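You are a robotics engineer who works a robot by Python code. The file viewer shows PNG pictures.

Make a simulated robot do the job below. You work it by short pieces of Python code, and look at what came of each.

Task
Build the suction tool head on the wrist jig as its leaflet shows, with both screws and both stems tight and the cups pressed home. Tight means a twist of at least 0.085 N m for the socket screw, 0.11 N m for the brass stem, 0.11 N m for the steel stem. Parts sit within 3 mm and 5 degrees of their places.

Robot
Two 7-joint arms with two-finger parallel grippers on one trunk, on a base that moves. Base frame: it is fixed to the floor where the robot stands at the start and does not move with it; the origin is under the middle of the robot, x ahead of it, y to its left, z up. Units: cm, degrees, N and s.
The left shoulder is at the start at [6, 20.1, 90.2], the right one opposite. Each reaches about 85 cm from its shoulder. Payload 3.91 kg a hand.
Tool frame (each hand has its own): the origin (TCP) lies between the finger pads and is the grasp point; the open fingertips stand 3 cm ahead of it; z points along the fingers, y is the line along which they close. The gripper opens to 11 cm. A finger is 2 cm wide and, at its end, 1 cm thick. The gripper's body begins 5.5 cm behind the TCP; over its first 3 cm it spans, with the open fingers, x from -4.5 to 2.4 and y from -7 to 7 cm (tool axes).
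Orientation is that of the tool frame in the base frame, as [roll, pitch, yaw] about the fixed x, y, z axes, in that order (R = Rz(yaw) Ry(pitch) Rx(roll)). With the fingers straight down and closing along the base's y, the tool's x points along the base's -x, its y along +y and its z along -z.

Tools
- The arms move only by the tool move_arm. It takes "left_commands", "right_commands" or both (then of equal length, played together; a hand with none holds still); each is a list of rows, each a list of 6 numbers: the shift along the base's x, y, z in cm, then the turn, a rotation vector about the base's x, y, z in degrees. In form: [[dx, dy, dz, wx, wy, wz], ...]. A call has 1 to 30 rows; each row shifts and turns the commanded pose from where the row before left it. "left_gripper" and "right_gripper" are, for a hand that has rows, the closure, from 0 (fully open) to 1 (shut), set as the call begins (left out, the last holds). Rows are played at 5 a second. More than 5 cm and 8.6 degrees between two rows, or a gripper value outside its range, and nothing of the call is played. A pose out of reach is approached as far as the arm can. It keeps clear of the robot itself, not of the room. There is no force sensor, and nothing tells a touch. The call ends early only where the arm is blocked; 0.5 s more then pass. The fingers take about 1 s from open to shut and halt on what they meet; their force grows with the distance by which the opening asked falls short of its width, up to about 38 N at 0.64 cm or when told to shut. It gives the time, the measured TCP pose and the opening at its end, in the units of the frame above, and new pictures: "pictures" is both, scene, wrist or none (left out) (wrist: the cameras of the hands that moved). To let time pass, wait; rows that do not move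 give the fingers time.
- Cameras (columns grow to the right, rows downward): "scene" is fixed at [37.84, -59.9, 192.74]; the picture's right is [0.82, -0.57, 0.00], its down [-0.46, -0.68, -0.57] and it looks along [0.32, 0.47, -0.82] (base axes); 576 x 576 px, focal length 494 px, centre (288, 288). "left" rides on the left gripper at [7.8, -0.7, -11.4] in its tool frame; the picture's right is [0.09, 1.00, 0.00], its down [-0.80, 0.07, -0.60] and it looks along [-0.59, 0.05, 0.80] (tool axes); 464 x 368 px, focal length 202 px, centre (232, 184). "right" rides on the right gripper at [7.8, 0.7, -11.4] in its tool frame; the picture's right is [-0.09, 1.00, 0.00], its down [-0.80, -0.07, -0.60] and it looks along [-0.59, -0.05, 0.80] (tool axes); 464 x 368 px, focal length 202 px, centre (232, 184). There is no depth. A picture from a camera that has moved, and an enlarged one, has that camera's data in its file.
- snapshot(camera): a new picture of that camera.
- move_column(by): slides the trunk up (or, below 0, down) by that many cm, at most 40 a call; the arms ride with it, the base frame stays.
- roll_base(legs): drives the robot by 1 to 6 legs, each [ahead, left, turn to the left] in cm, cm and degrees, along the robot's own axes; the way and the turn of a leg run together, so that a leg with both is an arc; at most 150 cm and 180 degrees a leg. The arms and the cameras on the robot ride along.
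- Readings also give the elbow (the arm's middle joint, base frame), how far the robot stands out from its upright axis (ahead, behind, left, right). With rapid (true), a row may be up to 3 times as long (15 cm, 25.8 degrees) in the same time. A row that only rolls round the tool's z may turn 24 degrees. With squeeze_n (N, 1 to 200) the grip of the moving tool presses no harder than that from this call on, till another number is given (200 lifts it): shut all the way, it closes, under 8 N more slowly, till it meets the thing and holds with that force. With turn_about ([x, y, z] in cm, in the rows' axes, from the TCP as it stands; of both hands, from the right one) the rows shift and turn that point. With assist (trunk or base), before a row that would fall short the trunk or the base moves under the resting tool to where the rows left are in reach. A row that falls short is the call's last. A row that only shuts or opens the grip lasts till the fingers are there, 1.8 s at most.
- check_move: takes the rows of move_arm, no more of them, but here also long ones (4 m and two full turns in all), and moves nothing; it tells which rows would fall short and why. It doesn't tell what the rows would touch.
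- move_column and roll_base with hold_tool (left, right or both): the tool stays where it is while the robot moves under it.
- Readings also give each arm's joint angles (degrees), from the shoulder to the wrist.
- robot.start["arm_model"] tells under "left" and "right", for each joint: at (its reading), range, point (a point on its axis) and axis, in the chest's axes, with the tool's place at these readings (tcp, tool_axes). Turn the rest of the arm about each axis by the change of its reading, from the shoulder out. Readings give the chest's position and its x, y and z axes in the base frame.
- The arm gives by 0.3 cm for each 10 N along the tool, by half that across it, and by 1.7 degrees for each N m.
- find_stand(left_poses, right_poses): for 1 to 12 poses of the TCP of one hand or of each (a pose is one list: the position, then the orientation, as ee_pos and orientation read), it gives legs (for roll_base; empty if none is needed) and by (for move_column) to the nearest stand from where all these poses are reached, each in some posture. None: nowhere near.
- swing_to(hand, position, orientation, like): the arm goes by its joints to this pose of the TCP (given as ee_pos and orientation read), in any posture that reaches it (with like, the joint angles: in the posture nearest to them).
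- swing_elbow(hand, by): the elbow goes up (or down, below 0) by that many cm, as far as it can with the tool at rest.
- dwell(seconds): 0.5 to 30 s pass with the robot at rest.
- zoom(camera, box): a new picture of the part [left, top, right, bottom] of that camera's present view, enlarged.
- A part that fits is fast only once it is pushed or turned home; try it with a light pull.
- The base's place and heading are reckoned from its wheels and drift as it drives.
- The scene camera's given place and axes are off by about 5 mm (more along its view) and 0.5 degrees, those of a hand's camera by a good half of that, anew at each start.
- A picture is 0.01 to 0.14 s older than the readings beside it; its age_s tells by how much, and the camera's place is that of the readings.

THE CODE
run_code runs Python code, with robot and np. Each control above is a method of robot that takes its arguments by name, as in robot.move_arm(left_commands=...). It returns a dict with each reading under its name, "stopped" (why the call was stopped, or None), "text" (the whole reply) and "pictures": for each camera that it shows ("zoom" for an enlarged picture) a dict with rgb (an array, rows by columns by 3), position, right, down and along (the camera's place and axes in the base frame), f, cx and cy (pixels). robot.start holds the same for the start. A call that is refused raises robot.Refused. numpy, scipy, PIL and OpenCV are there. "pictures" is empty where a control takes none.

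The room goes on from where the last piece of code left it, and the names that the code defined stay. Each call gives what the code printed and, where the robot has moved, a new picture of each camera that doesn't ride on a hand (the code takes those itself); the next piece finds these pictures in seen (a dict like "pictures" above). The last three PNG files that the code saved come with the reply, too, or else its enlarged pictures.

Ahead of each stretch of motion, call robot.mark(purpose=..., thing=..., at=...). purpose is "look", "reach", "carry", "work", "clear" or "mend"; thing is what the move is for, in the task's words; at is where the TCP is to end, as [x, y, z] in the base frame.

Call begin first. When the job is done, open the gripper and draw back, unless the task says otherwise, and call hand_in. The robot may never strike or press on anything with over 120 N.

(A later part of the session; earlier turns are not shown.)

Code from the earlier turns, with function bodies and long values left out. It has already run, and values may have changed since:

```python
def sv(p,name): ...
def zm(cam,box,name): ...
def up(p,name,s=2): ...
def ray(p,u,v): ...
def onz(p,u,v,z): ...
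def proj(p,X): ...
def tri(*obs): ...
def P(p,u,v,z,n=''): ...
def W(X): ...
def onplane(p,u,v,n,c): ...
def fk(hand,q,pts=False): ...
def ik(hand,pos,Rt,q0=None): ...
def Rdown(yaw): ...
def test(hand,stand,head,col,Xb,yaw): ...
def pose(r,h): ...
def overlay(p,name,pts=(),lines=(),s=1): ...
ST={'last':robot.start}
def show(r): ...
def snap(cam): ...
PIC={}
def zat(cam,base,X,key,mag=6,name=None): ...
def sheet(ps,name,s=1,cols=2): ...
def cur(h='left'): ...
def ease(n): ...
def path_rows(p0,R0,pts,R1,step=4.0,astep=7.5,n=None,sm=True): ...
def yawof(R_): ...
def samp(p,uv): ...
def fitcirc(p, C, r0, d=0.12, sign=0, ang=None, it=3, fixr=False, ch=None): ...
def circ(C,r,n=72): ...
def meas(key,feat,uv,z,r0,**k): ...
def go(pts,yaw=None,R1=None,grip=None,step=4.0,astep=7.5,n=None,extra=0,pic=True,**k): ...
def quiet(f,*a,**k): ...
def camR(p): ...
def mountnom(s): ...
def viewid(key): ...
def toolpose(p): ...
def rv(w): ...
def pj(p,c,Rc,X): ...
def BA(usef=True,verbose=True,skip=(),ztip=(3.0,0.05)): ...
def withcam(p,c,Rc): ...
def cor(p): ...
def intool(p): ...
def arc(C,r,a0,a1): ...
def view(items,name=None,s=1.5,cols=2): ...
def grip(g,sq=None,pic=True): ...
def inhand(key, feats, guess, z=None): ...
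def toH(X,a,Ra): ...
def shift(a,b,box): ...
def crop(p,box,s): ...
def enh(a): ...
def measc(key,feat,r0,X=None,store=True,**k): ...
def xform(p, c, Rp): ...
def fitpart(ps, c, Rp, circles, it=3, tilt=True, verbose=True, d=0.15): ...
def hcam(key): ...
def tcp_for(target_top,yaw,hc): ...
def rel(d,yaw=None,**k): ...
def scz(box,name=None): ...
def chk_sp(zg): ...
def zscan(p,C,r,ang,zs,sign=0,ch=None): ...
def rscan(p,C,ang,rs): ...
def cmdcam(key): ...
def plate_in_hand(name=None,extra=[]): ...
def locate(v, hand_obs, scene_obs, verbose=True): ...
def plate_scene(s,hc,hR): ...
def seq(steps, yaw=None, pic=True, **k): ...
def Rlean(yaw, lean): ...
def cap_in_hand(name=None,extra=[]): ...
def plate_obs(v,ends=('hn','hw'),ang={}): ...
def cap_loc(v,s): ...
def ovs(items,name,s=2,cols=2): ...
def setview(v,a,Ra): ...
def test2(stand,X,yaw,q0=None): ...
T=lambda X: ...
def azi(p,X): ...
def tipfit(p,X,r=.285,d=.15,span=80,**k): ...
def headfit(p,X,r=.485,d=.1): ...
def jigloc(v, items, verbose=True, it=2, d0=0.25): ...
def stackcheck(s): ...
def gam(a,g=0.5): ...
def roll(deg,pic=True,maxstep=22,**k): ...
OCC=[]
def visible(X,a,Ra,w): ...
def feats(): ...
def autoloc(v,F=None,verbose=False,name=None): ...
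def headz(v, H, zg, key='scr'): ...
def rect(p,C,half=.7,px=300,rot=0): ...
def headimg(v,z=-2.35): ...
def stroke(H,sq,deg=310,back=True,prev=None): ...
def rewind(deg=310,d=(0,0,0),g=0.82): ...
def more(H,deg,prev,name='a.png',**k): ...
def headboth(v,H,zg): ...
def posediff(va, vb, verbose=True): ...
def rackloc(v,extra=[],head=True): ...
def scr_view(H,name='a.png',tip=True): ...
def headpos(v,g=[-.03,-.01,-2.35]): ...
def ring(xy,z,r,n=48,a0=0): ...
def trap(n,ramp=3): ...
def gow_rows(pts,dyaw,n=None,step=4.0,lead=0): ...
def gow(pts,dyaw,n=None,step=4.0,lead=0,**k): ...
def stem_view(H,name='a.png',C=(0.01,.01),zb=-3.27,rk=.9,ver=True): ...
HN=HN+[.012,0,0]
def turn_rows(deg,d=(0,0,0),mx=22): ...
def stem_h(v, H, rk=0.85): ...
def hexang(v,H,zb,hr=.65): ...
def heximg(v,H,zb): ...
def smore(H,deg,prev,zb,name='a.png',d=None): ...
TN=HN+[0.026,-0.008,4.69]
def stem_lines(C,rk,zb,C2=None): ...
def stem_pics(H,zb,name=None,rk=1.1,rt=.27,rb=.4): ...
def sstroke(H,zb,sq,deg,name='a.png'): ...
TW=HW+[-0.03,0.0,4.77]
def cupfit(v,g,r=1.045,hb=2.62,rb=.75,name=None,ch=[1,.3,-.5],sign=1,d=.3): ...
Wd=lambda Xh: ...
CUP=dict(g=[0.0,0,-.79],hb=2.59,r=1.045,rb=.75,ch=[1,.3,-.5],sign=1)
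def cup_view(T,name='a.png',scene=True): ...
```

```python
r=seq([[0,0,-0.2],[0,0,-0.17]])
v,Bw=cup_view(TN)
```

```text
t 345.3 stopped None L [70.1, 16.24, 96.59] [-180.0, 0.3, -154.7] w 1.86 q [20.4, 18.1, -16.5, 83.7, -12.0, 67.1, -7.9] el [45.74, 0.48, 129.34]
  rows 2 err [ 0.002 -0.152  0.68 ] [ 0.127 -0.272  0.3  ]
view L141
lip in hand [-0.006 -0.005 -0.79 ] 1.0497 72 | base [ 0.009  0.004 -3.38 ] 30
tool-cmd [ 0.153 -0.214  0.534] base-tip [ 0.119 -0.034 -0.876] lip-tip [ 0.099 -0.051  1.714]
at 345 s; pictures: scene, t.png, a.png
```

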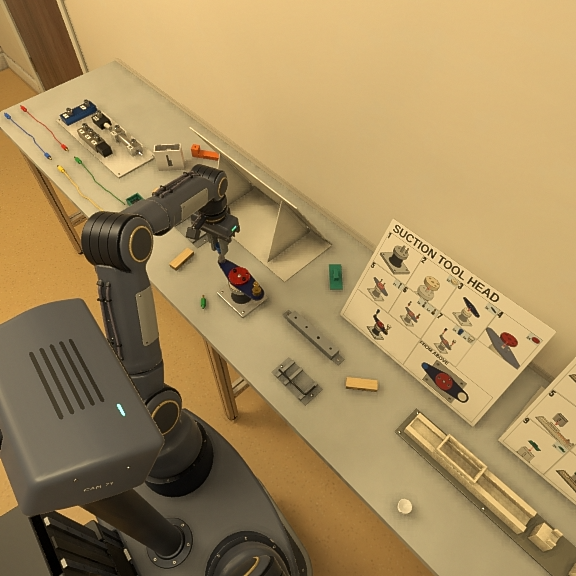

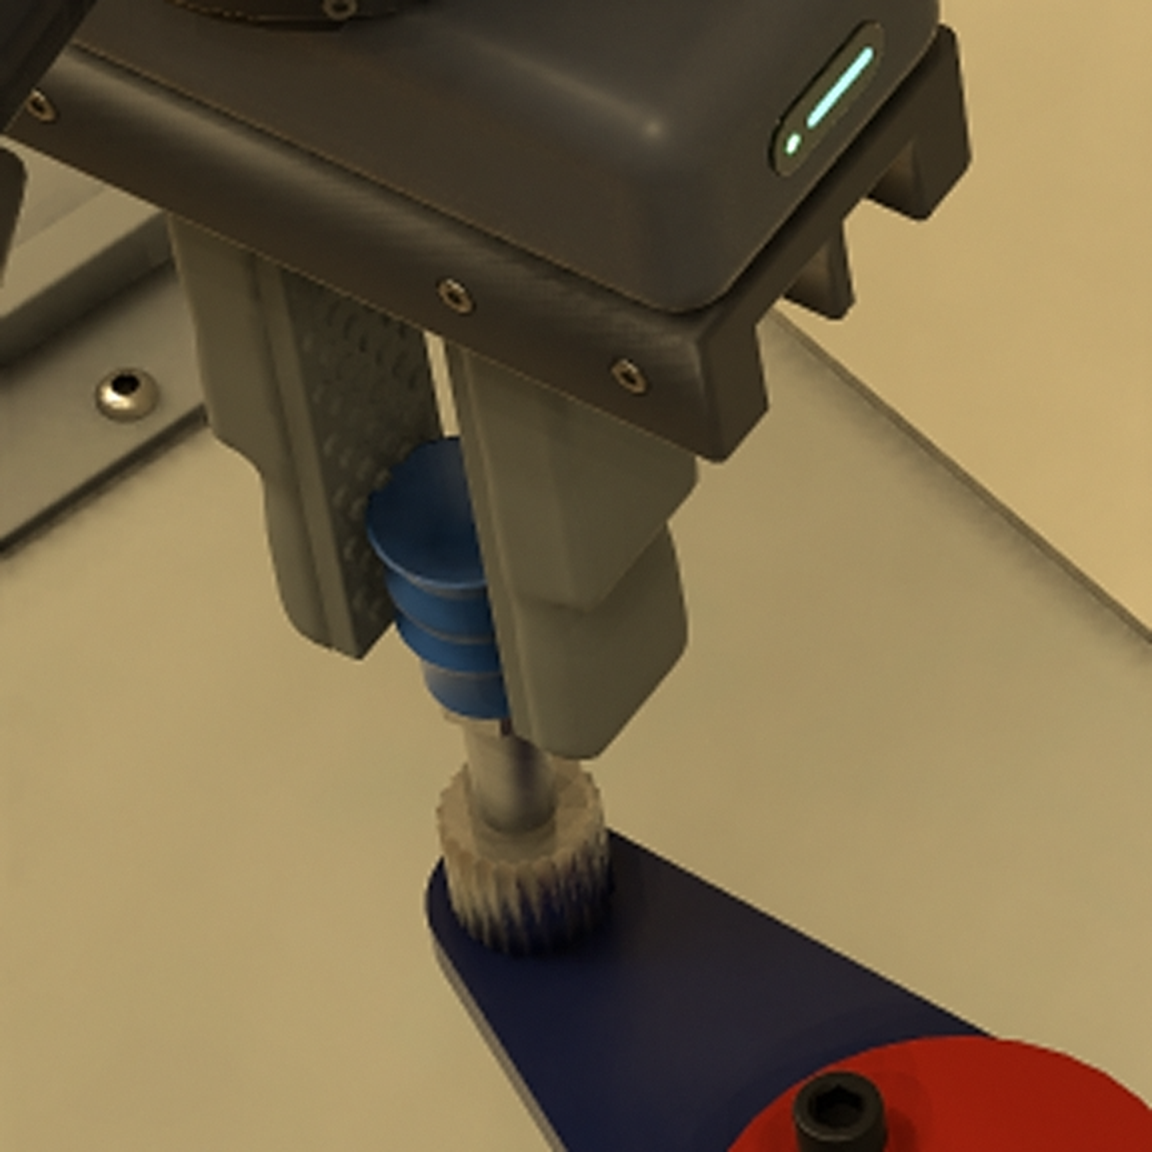

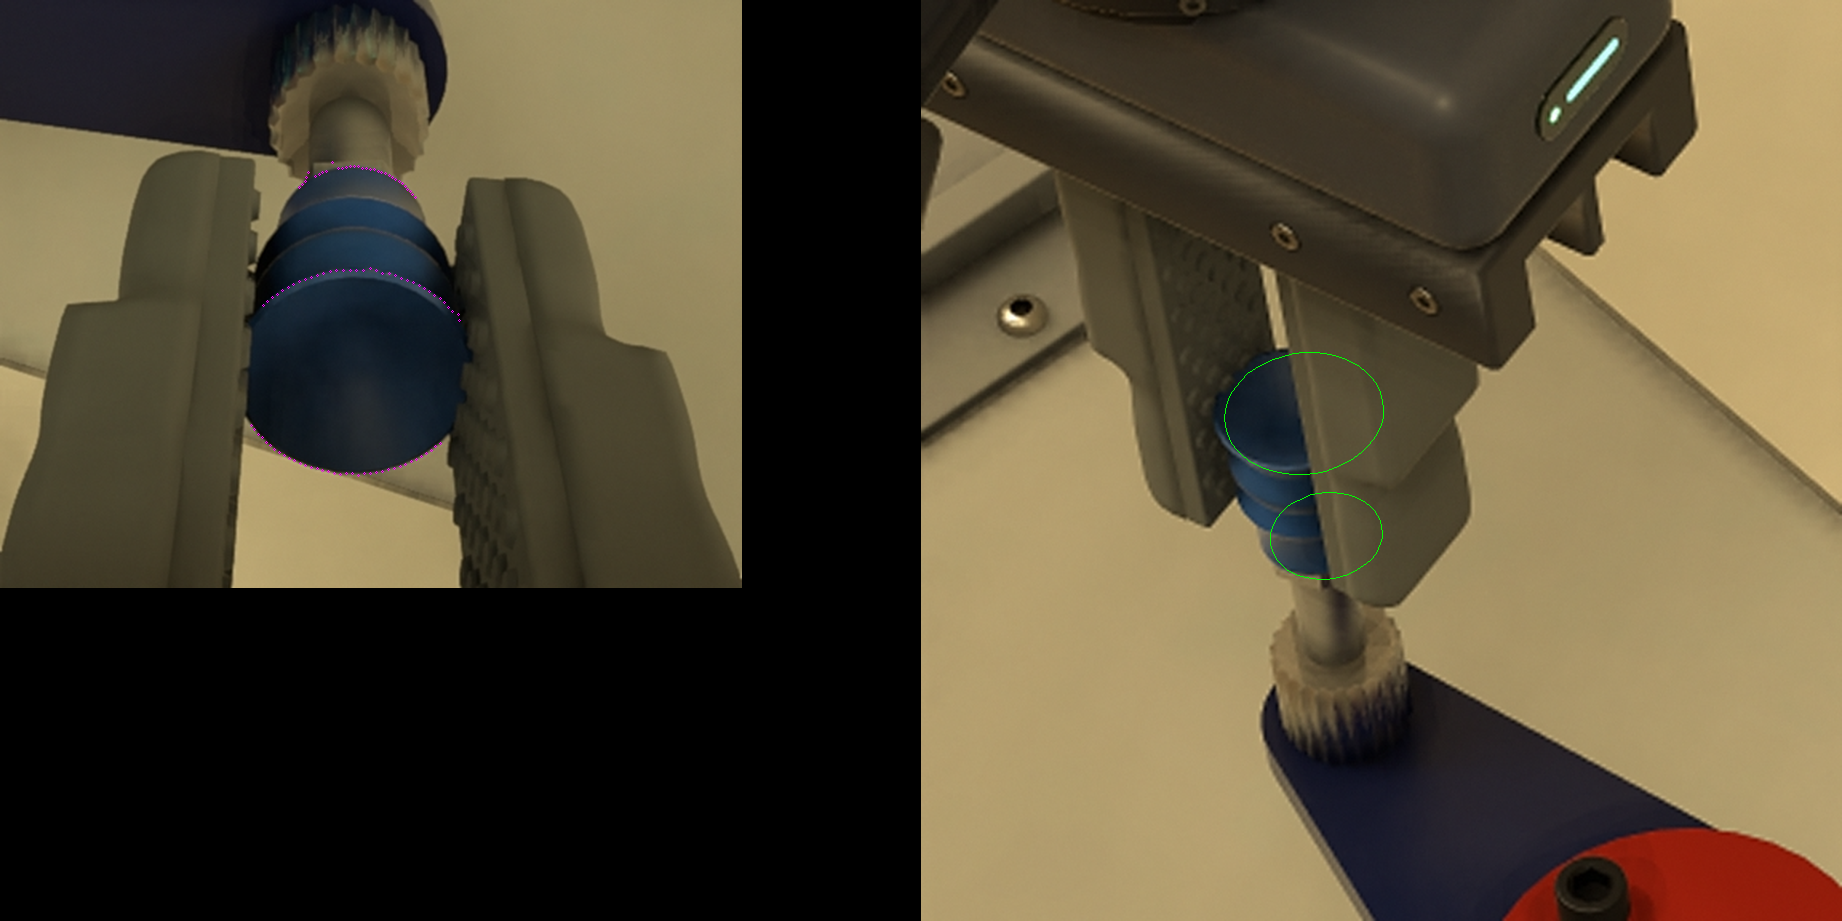

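```python
import cv2
def shift_between(s0,s1,box):
    A=PIC[s0]['rgb'].astype(np.float32);B=PIC[s1]['rgb'].astype(np.float32);l,t,r_,b=box
    T=A[t:b,l:r_];M=cv2.matchTemplate(B[t-25:b+25,l-25:r_+25],T,cv2.TM_CCOEFF_NORMED);y,x=np.unravel_index(M.argmax(),M.shape)
    f=lambda a,b,c:(a-c)/(2*(a-2*b+c))
    return x-25+f(*M[y,x-1:x+2]),y-25+f(*M[y-1:y+2,x]),M.max()
Sk=lambda:[k for k in PIC if k[0]=='S' and k[1:].isdigit()]
s_press=Sk()[-1];s_prev=Sk()[-2];s_part=Sk()[-3]
r=seq([[0,0,0.3],[0,0,0.35],[0,0,0.22]])
v,Bw=cup_view(TN);s_pull=Sk()[-1]
for s0 in (s_part,s_prev,s_pull):print(s0,'cup shift px',shift_between(s_press,s0,(185,255,240,352)),'body',shift_between(s_press,s0,(200,120,340,210)))
```

```text
t 346.1 stopped None L [70.11, 16.25, 96.6] [-179.9, 0.1, -154.8] w 1.86 q [20.4, 17.9, -16.5, 83.7, -12.0, 67.5, -7.9] el [45.65, 0.46, 129.1]
  rows 3 err [ 0.012 -0.142 -0.18 ] [-0.048 -0.133  0.2  ]
view L142
lip in hand [-0.005 -0.006 -0.79 ] 1.0508 72 | base [ 0.009  0.002 -3.38 ] 30
tool-cmd [ 0.075 -0.17  -0.099] base-tip [ 0.033  0.003 -0.639] lip-tip [ 0.02  -0.009  1.951]
S40 cup shift px (np.float64(-3.9255607426166534), np.float64(-16.047981809824705), np.float32(0.9957132)) body (np.float64(-3.6600831747055054), np.float64(-19.208100765943527), np.float32(0.93999535))
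S41 cup shift px (np.float64(0.4192253649234772), np.float64(-0.4365725517272949), np.float32(0.99480426)) body (np.float64(0.07749861478805542), np.float64(-2.054245863109827), np.float32(0.9893113))
S43 cup shift px (np.float64(-0.036677323281764984), np.float64(-0.37987491488456726), np.float32(0.99625033)) body (np.float64(-0.18370673060417175), np.float64(-2.082002468407154), np.float32(0.97337383))
at 346 s; pictures: scene, t.png, a.png
```

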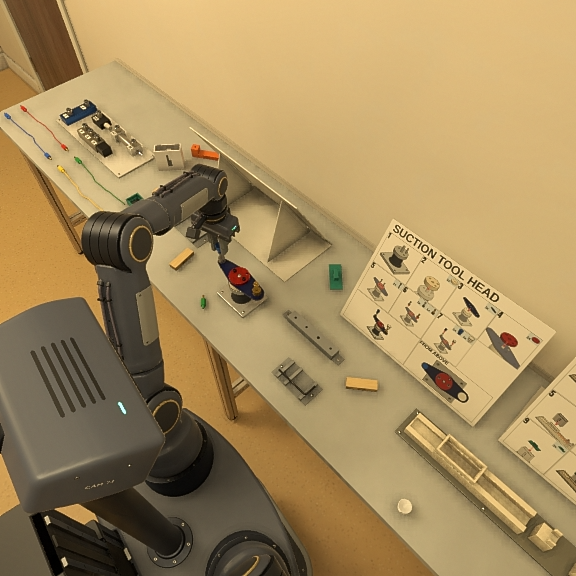

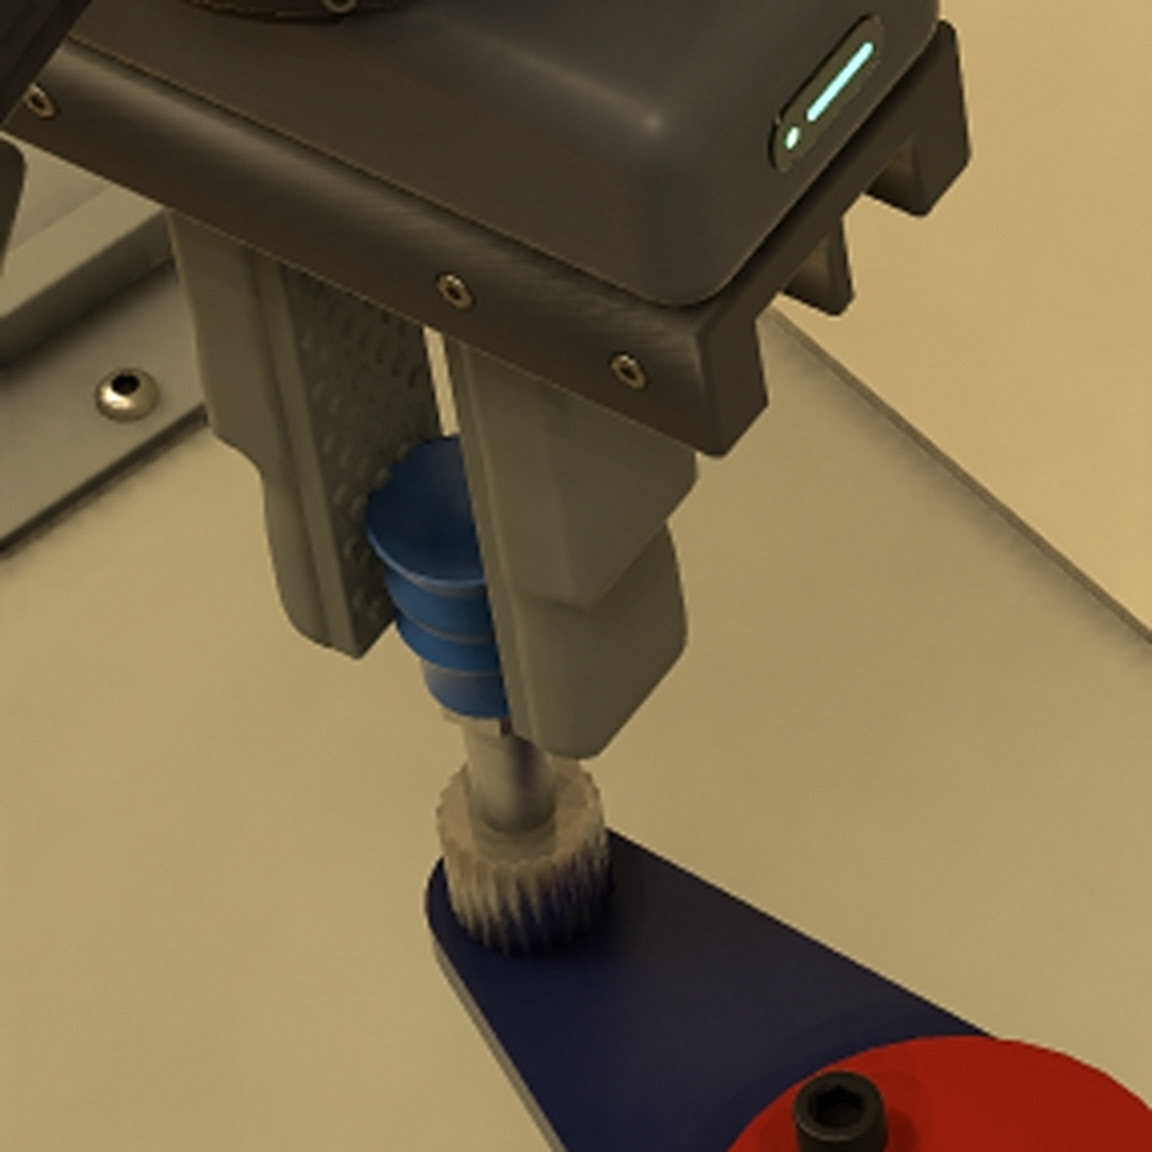

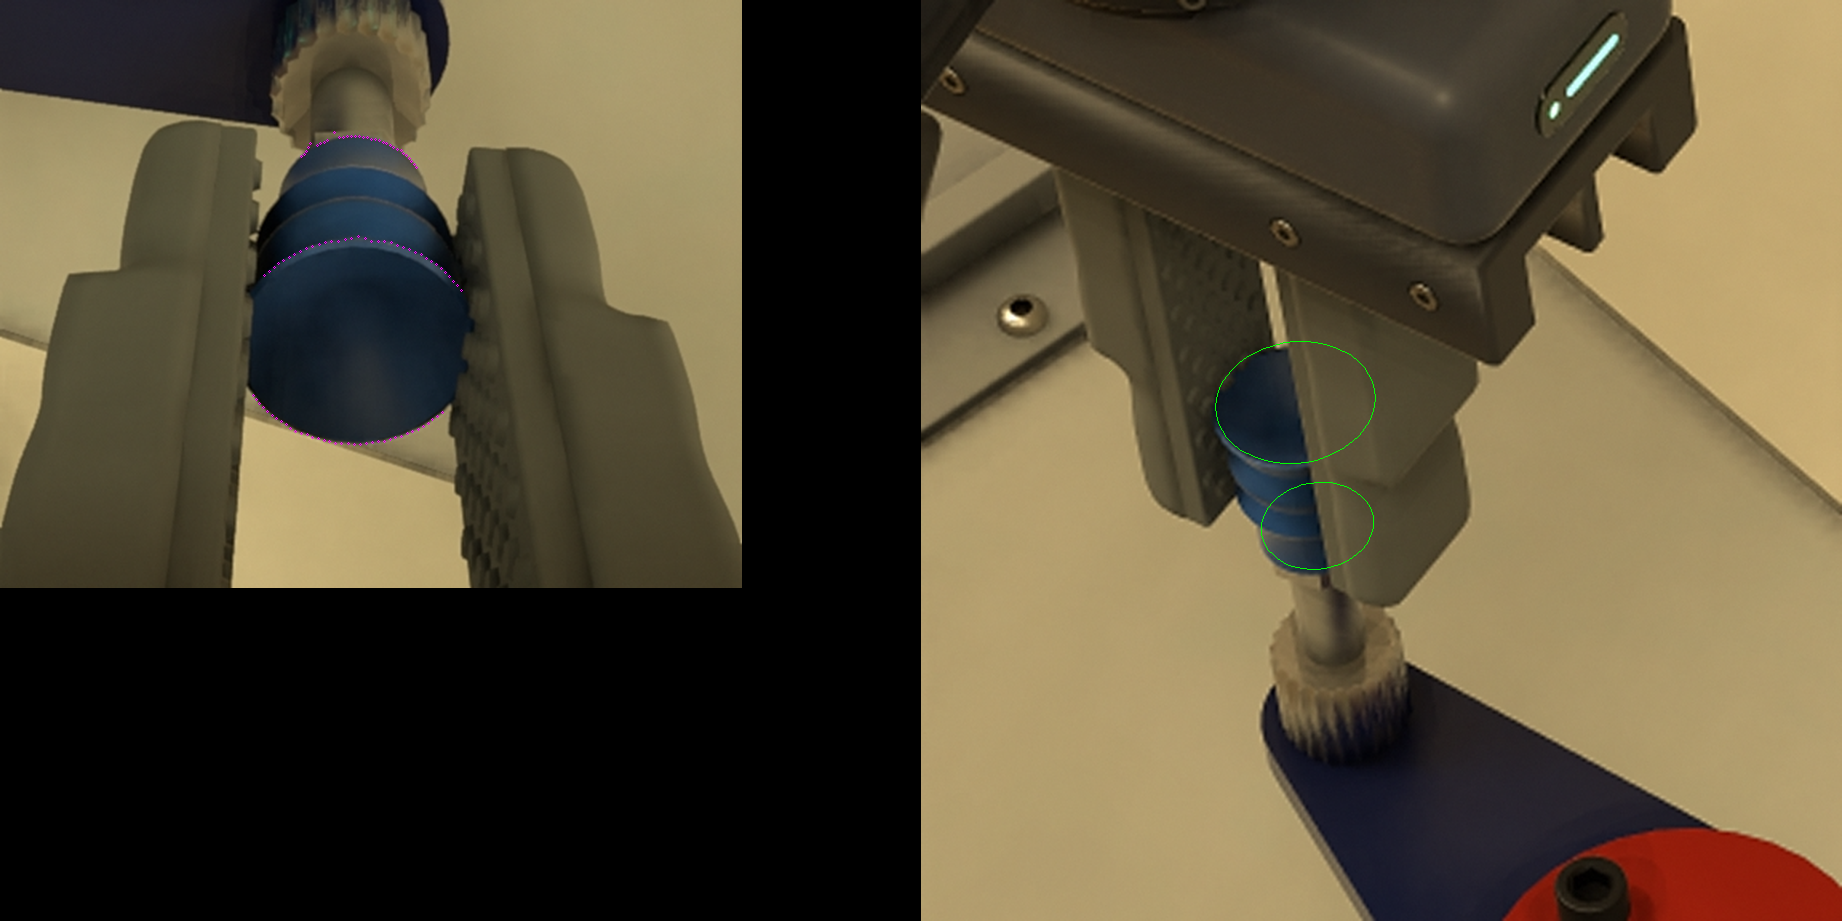

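```python
robot.mark(purpose='clear',thing='blue cup',at=[70.1,16.3,100.5])
r=grip(0.62)
v=view([('cup',TN+[0,0,.8],5)])
u,w=proj(seen['scene'],TN+[0,0,.5]);s=scz([u-24,w-24,u+24,w+24],'t.png')
print('cup shift',shift_between(s_press,s,(190,265,232,352)),'body',shift_between(s_pull,s,(200,120,340,210)))
CWH=np.array([70.56,-56.0,82.59])
p0=ST['cmd'][0]
pts=[p0+[0,0,2.5],p0+[0,0,5.5],[70.3,-5,101.0],[70.5,-50,97.0],[70.56,-55.95,87.4]]
rows=gow_rows(pts,-60,step=4.2);A=np.array(rows);print(len(rows));print(np.c_[p0+np.cumsum(A[:,:3],0),A[:,5]].round(1))
print(robot.check_move(left_commands=rows+[[0,0,-4.0,0,0,0]])['text'][:400])
```

```text
t 346.9 stopped None L [70.03, 16.24, 96.83] [-180.0, 0.1, -154.8] w 4.14 q [20.3, 17.8, -16.5, 83.6, -12.0, 67.8, -7.9] el [45.66, 0.61, 129.02]
view L143
cup shift (np.float64(4.774220392107964), np.float64(3.2117627561092377), np.float32(0.85224855)) body (np.float64(-5.927230432629585), np.float64(-3.9669023528695107), np.float32(0.4991789))
22
[[ 70.1  16.4  97.8  -0.7]
 [ 70.1  16.4 100.8  -1.8]
 [ 70.1  12.7 101.8  -2.8]
 [ 70.2   8.6 101.8  -3.1]
 [ 70.2   4.6 101.6  -3.1]
 [ 70.2   0.6 101.3  -3.1]
 [ 70.3  -3.5 101.   -3.1]
 [ 70.3  -7.5 100.7  -3.1]
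 [ 70.3 -11.5 100.4  -3.1]
 [ 70.3 -15.5 100.   -3.1]
 [ 70.4 -19.6  99.7  -3.1]
 [ 70.4 -23.6  99.3  -3.1]
 [ 70.4 -27.6  99.   -3.1]
 [ 70.4 -31.6  98.6  -3.1]
 [ 70.4 -35.6  98.1  -3.1]
 [ 70.5 -39.6  97.5  -3.1]
 [ 70.5 -43.6  96.7  -3.1]
 [ 70.5 -47.5  95.6  -3.1]
 [ 70.5 -51.1  93.7  -3.1]
 [ 70.5 -53.8  90.8  -2.8]
 [ 70.6 -55.4  88.3  -1.8]
 [ 70.6 -56.   87.4  -0.7]]
every row is in reach
at 347 s; pictures: scene, t.png
```

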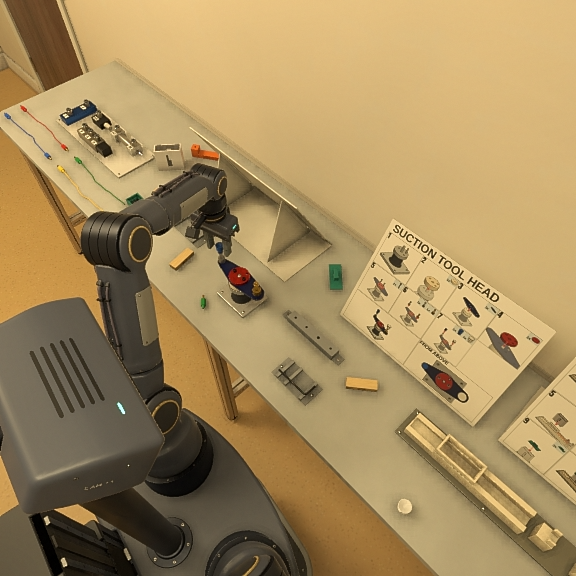

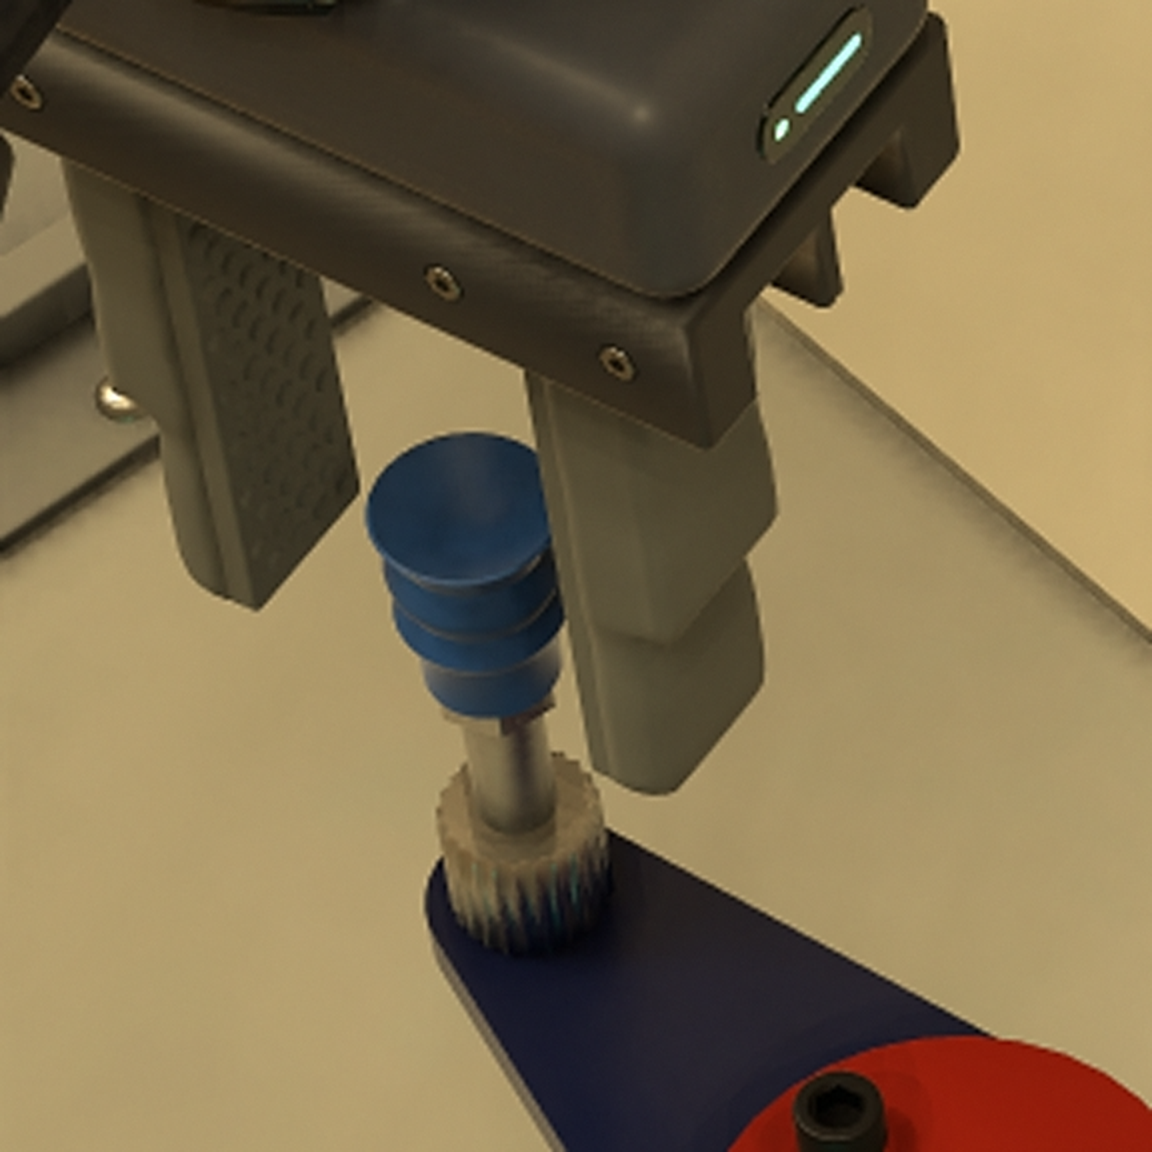

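```python
OCC.append((HN.copy(),1.1,93.0,96.0))
robot.mark(purpose='reach',thing='white cup',at=[70.56,-56.0,83.45])
r=gow(pts,-60,step=3.7)
VW0=v=view([('cup',CWH-[0,0,1],4.5)])
a,Ra=toolpose(PIC[v+'full']);g=toH(CWH,a,Ra);print(g)
fl,fb=cupfit(v,g,r=1.415,hb=2.59,rb=.9,name='a.png',ch=[1,1,1],sign=-1,d=.3)
```

```text
t 352.8 stopped None L [70.51, -56.06, 87.61] [179.8, -0.1, 145.2] w 4.14 q [-43.7, 67.0, 15.6, 65.7, -29.0, 67.8, 32.0] el [59.21, -29.45, 119.97]
  rows 24 err [-0.05 -0.11  0.21] [ 0.221 -0.032  0.2  ]
view L144
[-0.086  0.173 -4.976]
lip in hand [-0.104  0.061 -4.976] 1.4221 73 | base [-0.129  0.071 -7.566] 18
at 353 s; pictures: scene, a.png
```

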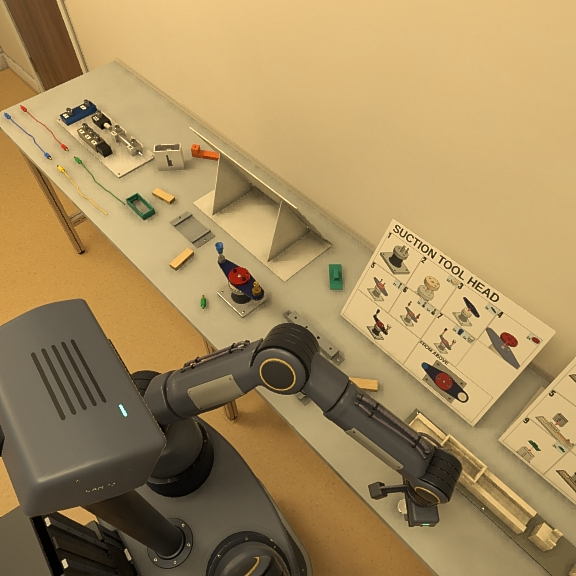

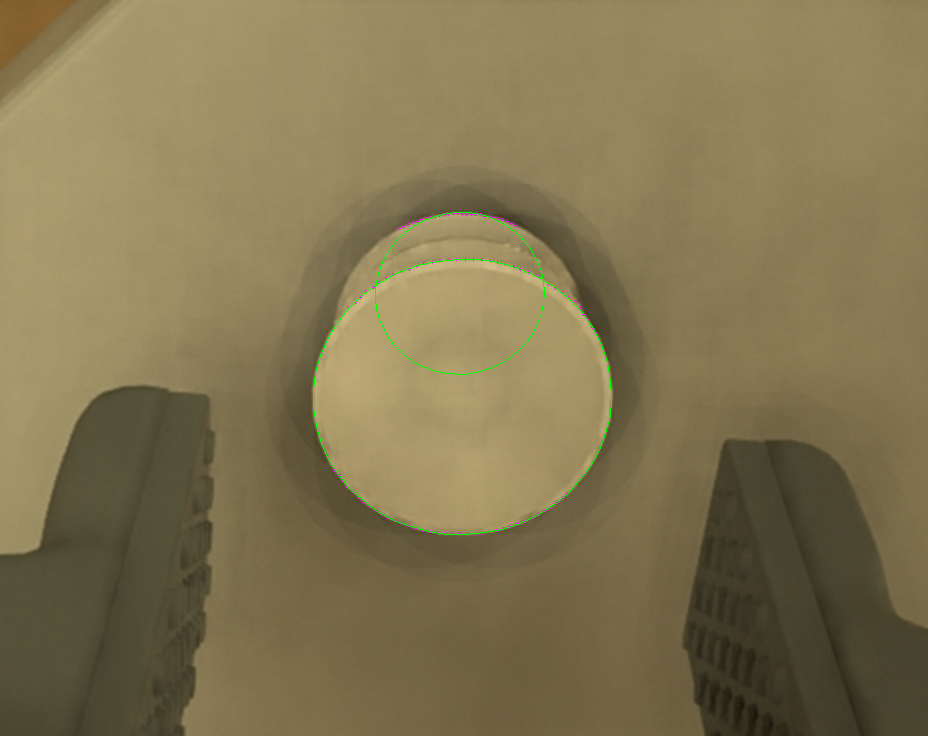

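```python
r=go([70.47,-55.84,83.45],step=1.6)
VW1=v=view([('cup',CWH-[0,0,1],4.5)])
fl,fb=cupfit(v,[0,0,82.59-ST['last']['left_ee_pos'][2]],r=1.415,hb=2.59,rb=.9,name='a.png',ch=[1,1,1],sign=-1,d=.3)
```

```text
t 353.9 stopped None L [70.38, -56.02, 83.57] [179.8, -0.1, 145.2] w 4.14 q [-43.2, 70.1, 14.4, 67.8, -29.9, 62.6, 32.9] el [59.55, -30.29, 118.32]
  rows 4 err [-0.09 -0.18  0.12] [ 0.221 -0.032  0.2  ]
view L145
lip in hand [ 0.176  0.067 -0.98 ] 1.4342 73 | base [ 0.263  0.118 -3.57 ] 18
at 354 s; pictures: scene, a.png
```

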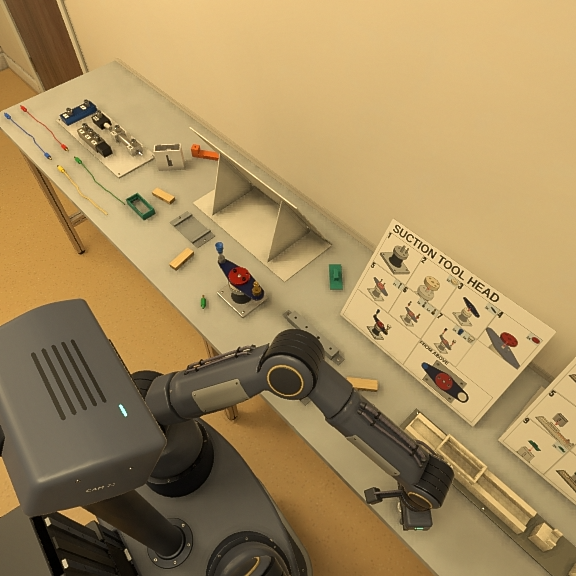

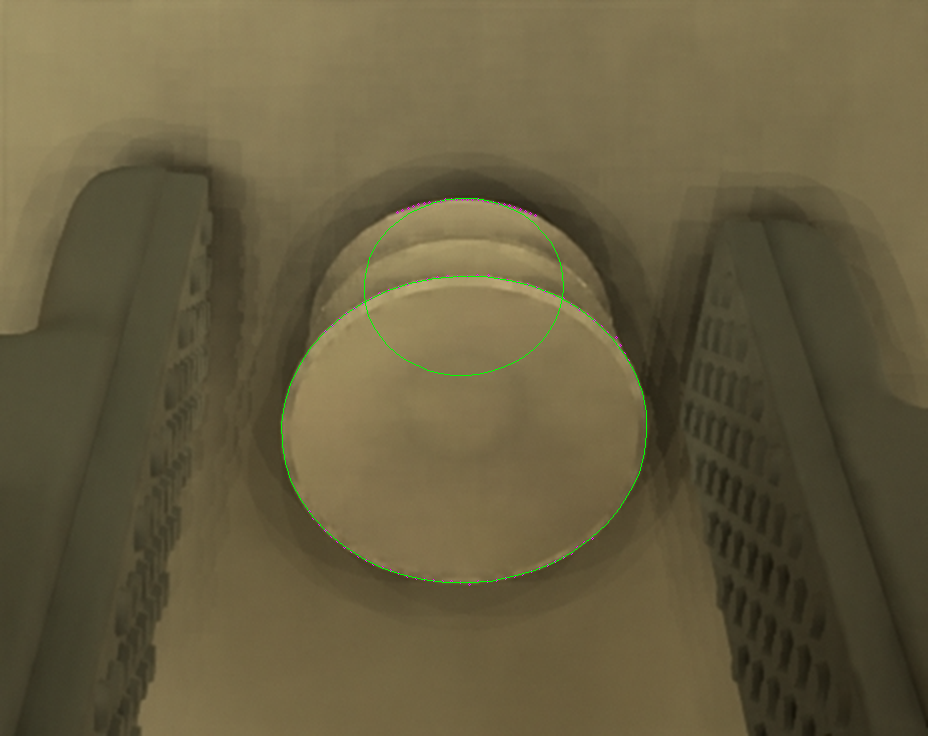

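```python
r=grip(1.0,14)
VW2=v=view([('cup',CWH-[0,0,1],4.5)])
fl,fb=cupfit(v,[0.09,0,-.84],r=1.418,hb=2.59,rb=.9,name='b.png',ch=[1,1,1],sign=-1,d=.2)
wd=ST['last']['left_width'];print(wd)
p0=ST['cmd'][0]
pts=[p0+[0,0,3.5],[70.7,-50,97.0],[71.8,-12,101.3],[72.15,1.2,101.6],[TW[0]-.08,TW[1]+.05,99.9]]
rows=gow_rows(pts,60,step=3.8);A=np.array(rows);print(len(rows));print(np.c_[p0+np.cumsum(A[:,:3],0),A[:,5]].round(1)[-6:])
ok=robot.check_move(left_commands=rows+[[0,0,-3.5,0,0,0]])['text'];print(ok[:200])
if 2.4<wd<2.9 and ok.startswith('every'):
    robot.mark(purpose='carry',thing='white cup',at=[72.2,2.39,96.8])
    r=gow(pts,60,step=3.8)
    c=ST['cmd'][0]
    VW3=v=view([('cup',c+[0,0,-1.9],4.5),('tw',TW,6),('bl',TN+[0,0,1.5],6)])
    a,Ra=autoloc(v,verbose=True);print('tool-tip',a-TW)
    fl,fb=cupfit(v,fl['C'],r=1.418,hb=2.59,rb=.9,ch=[1,1,1],sign=0,d=.1)
    u,w=proj(seen['scene'],TW+[0,0,1.5]);s=scz([u-24,w-24,u+24,w+24],'t.png')
    ovs([(hcam(v+'cup'),list(fl['E'])+list(fb['E']),[]),(cor(v+'tw'),[],[ring(TW,TW[2],.27)]),(cor(v+'bl'),[],[ring(TN,95.88,1.045)]),(cor(v+'full'),[],[])],'a.png',1.8,2)
```

```text
t 356.0 stopped None L [70.46, -55.85, 83.45] [179.7, -0.1, 145.2] w 2.59 q [-43.2, 70.1, 14.3, 67.6, -29.9, 62.7, 32.8] el [59.55, -30.29, 118.32]
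view L146
lip in hand [ 0.031 -0.003 -0.84 ] 1.4177 71 | base [ 0.144  0.035 -3.43 ] 16
2.59
20
[[ 71.8 -11.9 101.1   3.4]
 [ 71.9  -8.2 101.3   3.4]
 [ 72.   -4.5 101.5   3.4]
 [ 72.1  -0.7 101.4   3.1]
 [ 72.1   1.9 100.6   2. ]
 [ 72.1   2.4  99.9   0.8]]
every row is in reach
t 361.1 stopped None L [72.14, 2.28, 100.1] [179.9, -0.2, -154.8] w 2.59 q [4.1, 12.0, -9.8, 94.1, -18.6, 70.3, 16.4] el [43.42, -2.01, 131.07]
  rows 20 err [ 0.001 -0.164  0.2  ] [0.006 0.224 0.2  ]
view L147
c [0.007 0.008 0.   ] 72 72 0.004
p [-0.   -0.01  0.  ] 45 45 0.004
rim [-0.011 -0.009  0.   ] 61 84 0.013
tool [ 72.145   2.296 100.021] -cmd [ 0.006 -0.148  0.121] res [-0.5  0.5  0.1  0.1  0.1  0.1 -0.1 -0.4  0.3  0.2 -0.   0.3]
tool-tip [-0.074 -0.098  6.001]
lip in hand [ 0.028 -0.002 -0.84 ] 1.417 69 | base [ 0.148  0.193 -3.43 ] 20
at 361 s; pictures: scene, b.png, t.png, a.png
```

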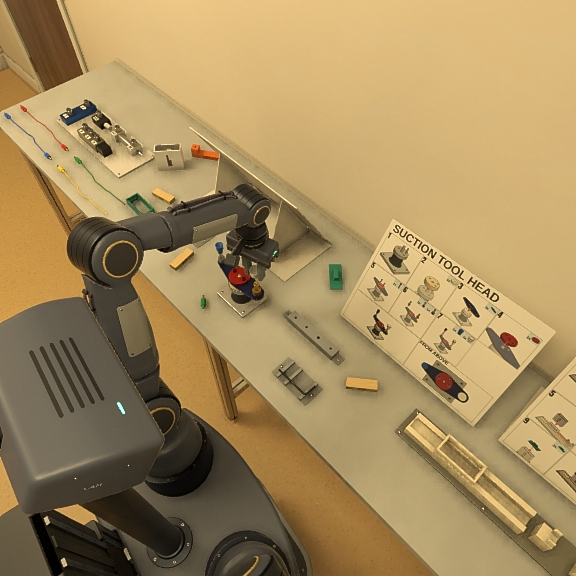

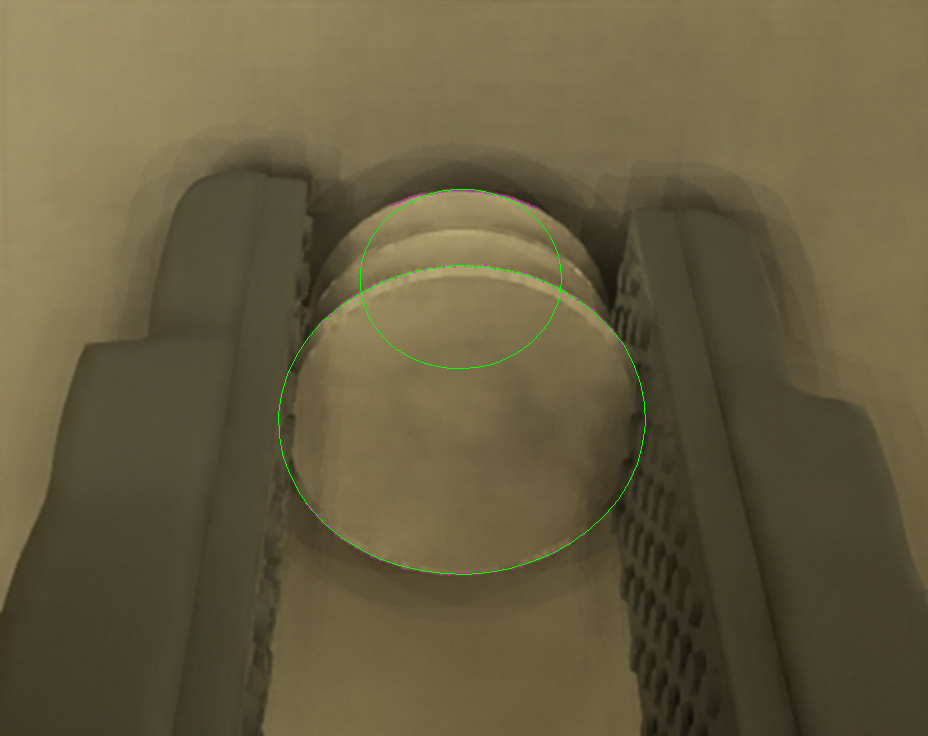

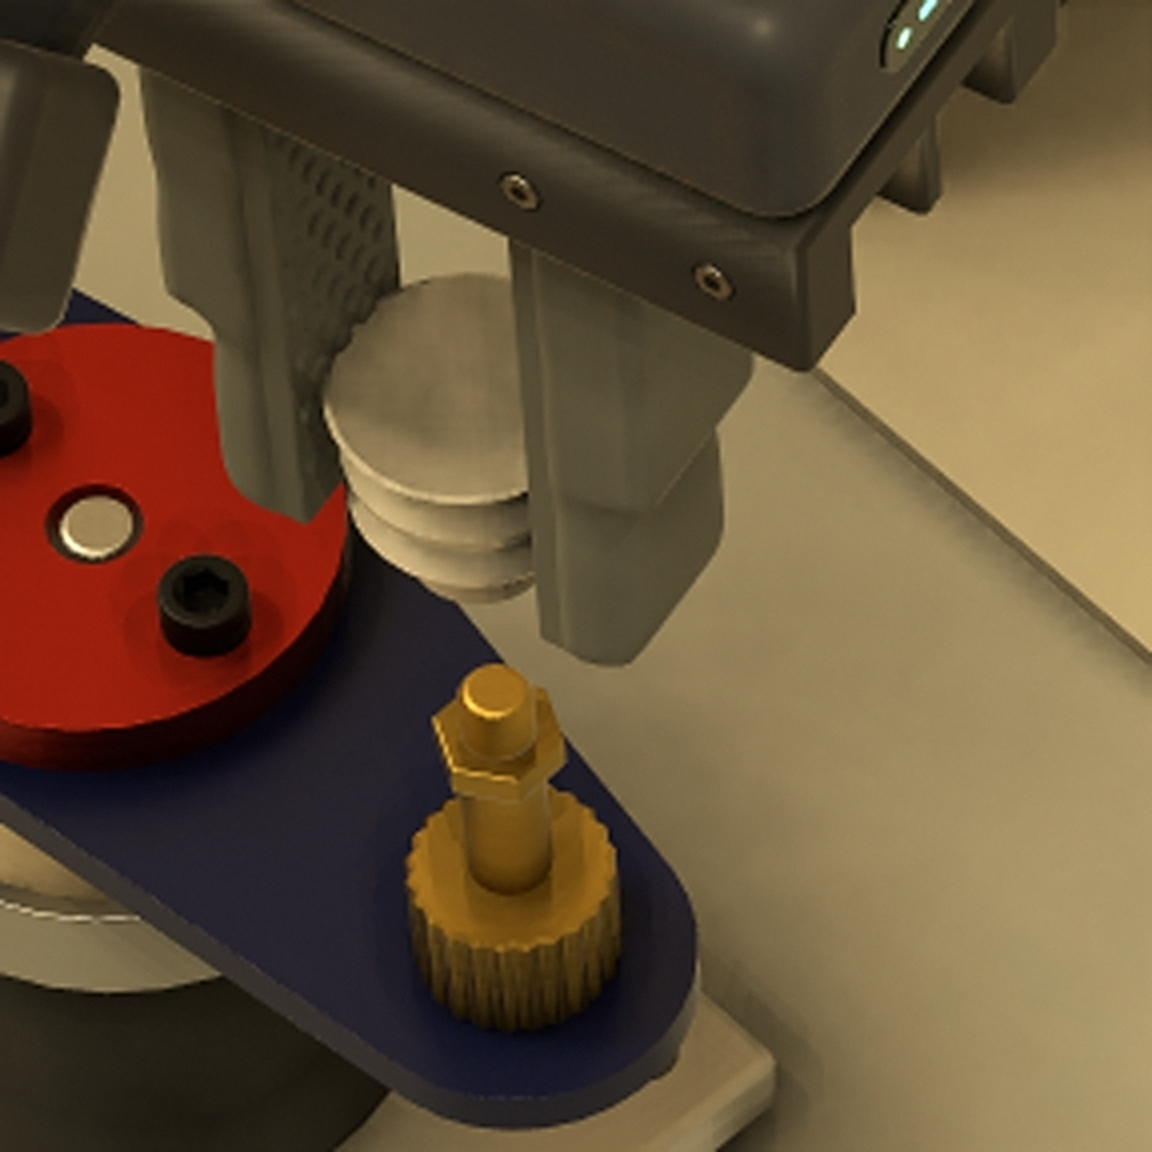

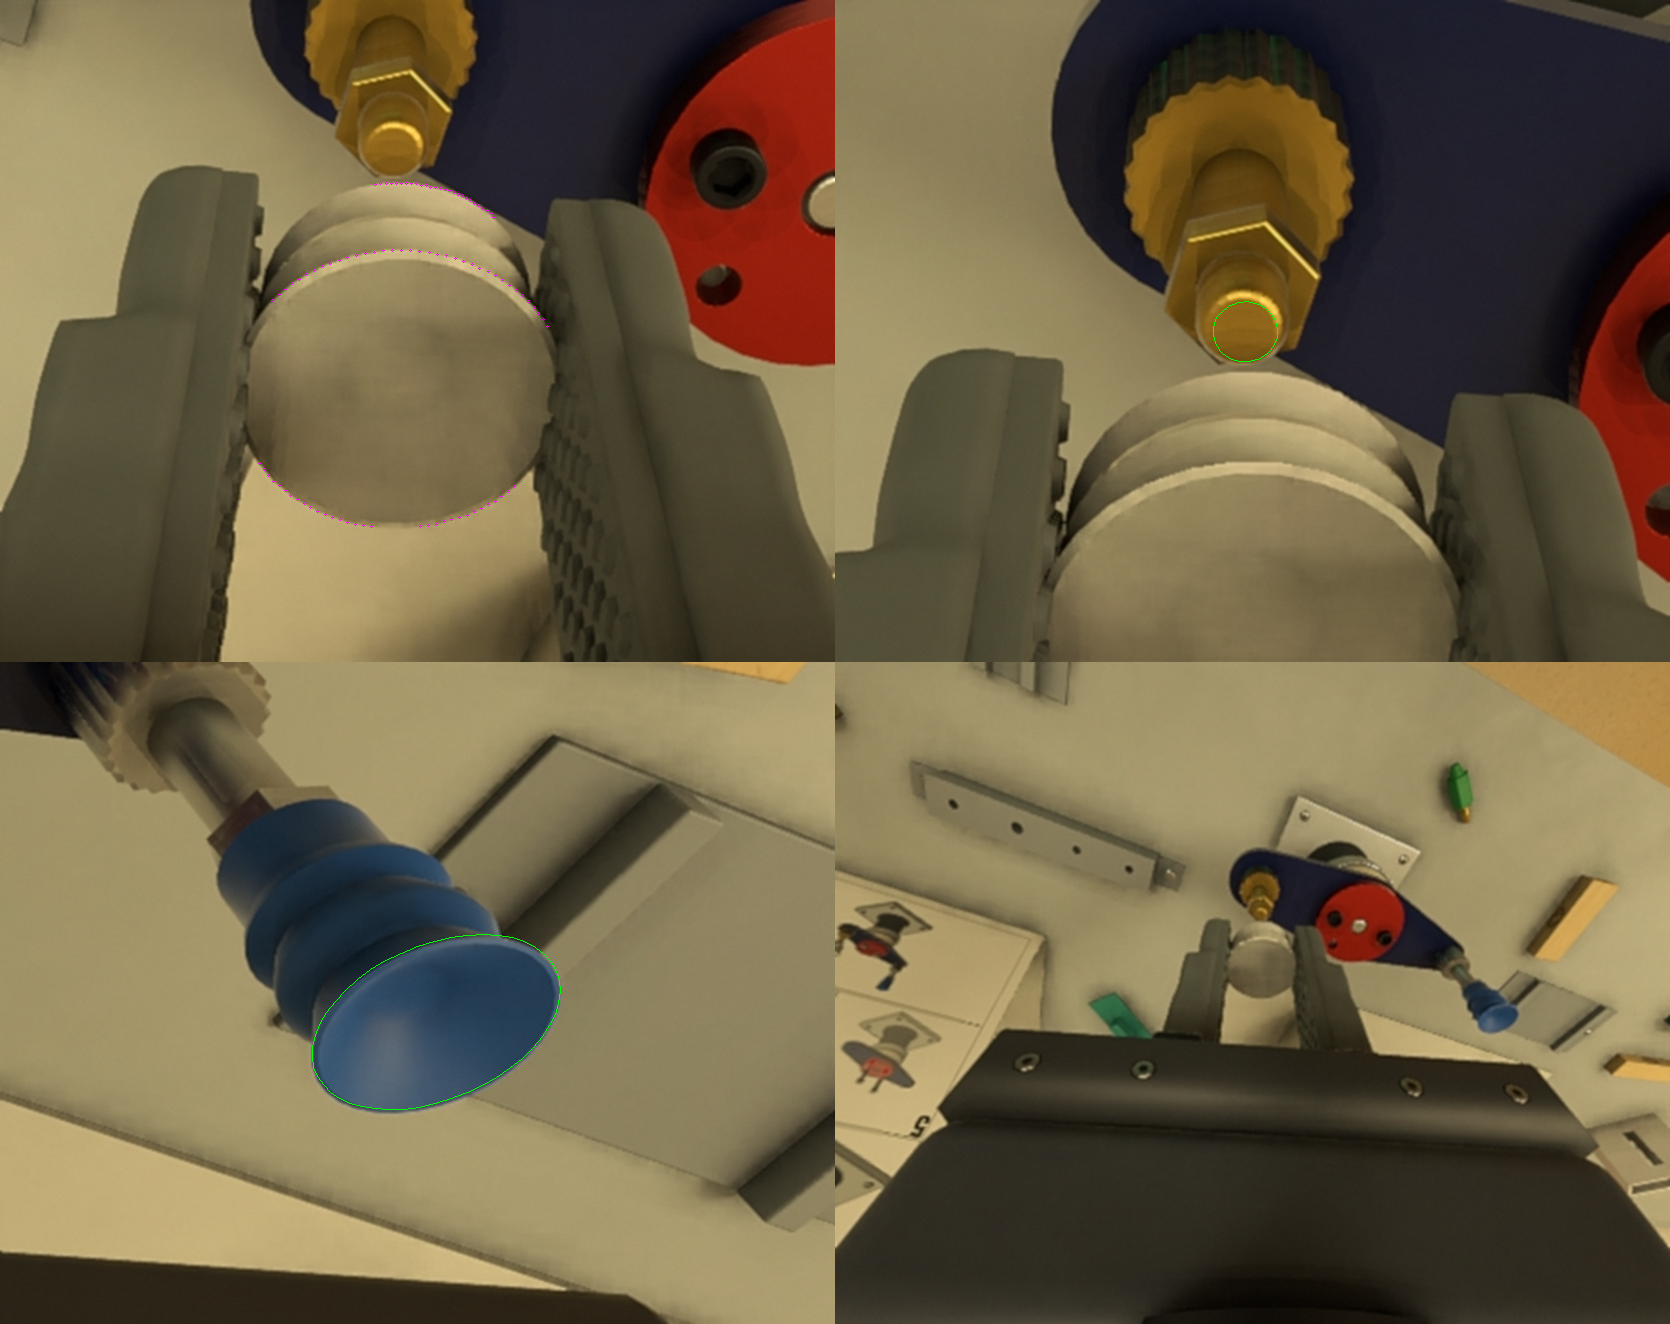

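```python
autoloc('L143')
kb=dict(sign=1,ch=(1,.3,-.5))
f0=fitcirc(cor('L143cup'),[TN[0],TN[1],95.9],1.045,d=.2,ang=azi(cor('L143cup'),TN)+180+np.arange(-100,101,4),**kb);print(f0['C'],f0['r'],f0['n'])
p=cor(VW3+'bl');f1=fitcirc(p,[TN[0],TN[1],95.9],1.045,d=.15,ang=azi(p,TN)+180+np.arange(-100,101,4),fixr=True,**kb);print(f1['C'],f1['n'])
BL,res=tri((cor('L143cup'),*f0['uv']),(p,*f1['uv']));print('blue lip',BL,BL-TN,res)
p=cor(VW3+'tw');pS=cor(s)
g0=fitcirc(p,TW-[0,0,.07],.4,d=.12,sign=0,ang=azi(p,TW)+np.r_[np.arange(80,111,3),np.arange(-110,-79,3)],fixr=True);print('barb sides',g0['C']-TW,g0['n'])
obs=[]
for k in ['L137tw',VW3+'tw']:
    q=cor(k);f=fitcirc(q,TW-[0,0,.05],.29,d=.08,sign=0);print(k,f['C']-TW,f['r'],f['n']);obs.append((q,*f['uv']))
print(tri(*obs)[0]-TW)
q=hcam(VW3+'cup');fb=fitcirc(q,[.03,0,-3.43+1.05],1.26,d=.1,sign=-1,ang=180+np.arange(-60,61,3));print('bellows',fb['C'],fb['r'],fb['n'])
Wd=lambda Xh:a+Ra@Rdown(0).T@np.array(Xh)
Lw=Wd(fl['C']);Bw=Wd(fl['C']-[0,0,2.59]);print(Bw-TW)
ovs([(pS,[],[ring(Lw,Lw[2],1.418),ring(Bw,Bw[2],.75),ring(TW,TW[2]-.05,.29)])],'a.png',2,1)
```

```text
[70.126 16.169 95.9  ] 1.0283609148559103 51
[70.177 16.23  95.9  ] 51
blue lip [70.141 16.171 95.928] [-0.011 -0.051  1.988] [0.028090594998393857, 0.028090594998418452]
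barb sides [-0.046 -0.055 -0.07 ] 11
L137tw [-0.015 -0.003 -0.05 ] 0.3215393628275355 55
L147tw [-0.006 -0.023 -0.05 ] 0.3238546515095852 57
[ 0.001 -0.017 -0.075]
bellows [ 0.021  0.004 -2.38 ] 1.2667659119484933 25
[-0.057 -0.084  2.571]
at 361 s; pictures: a.png
```

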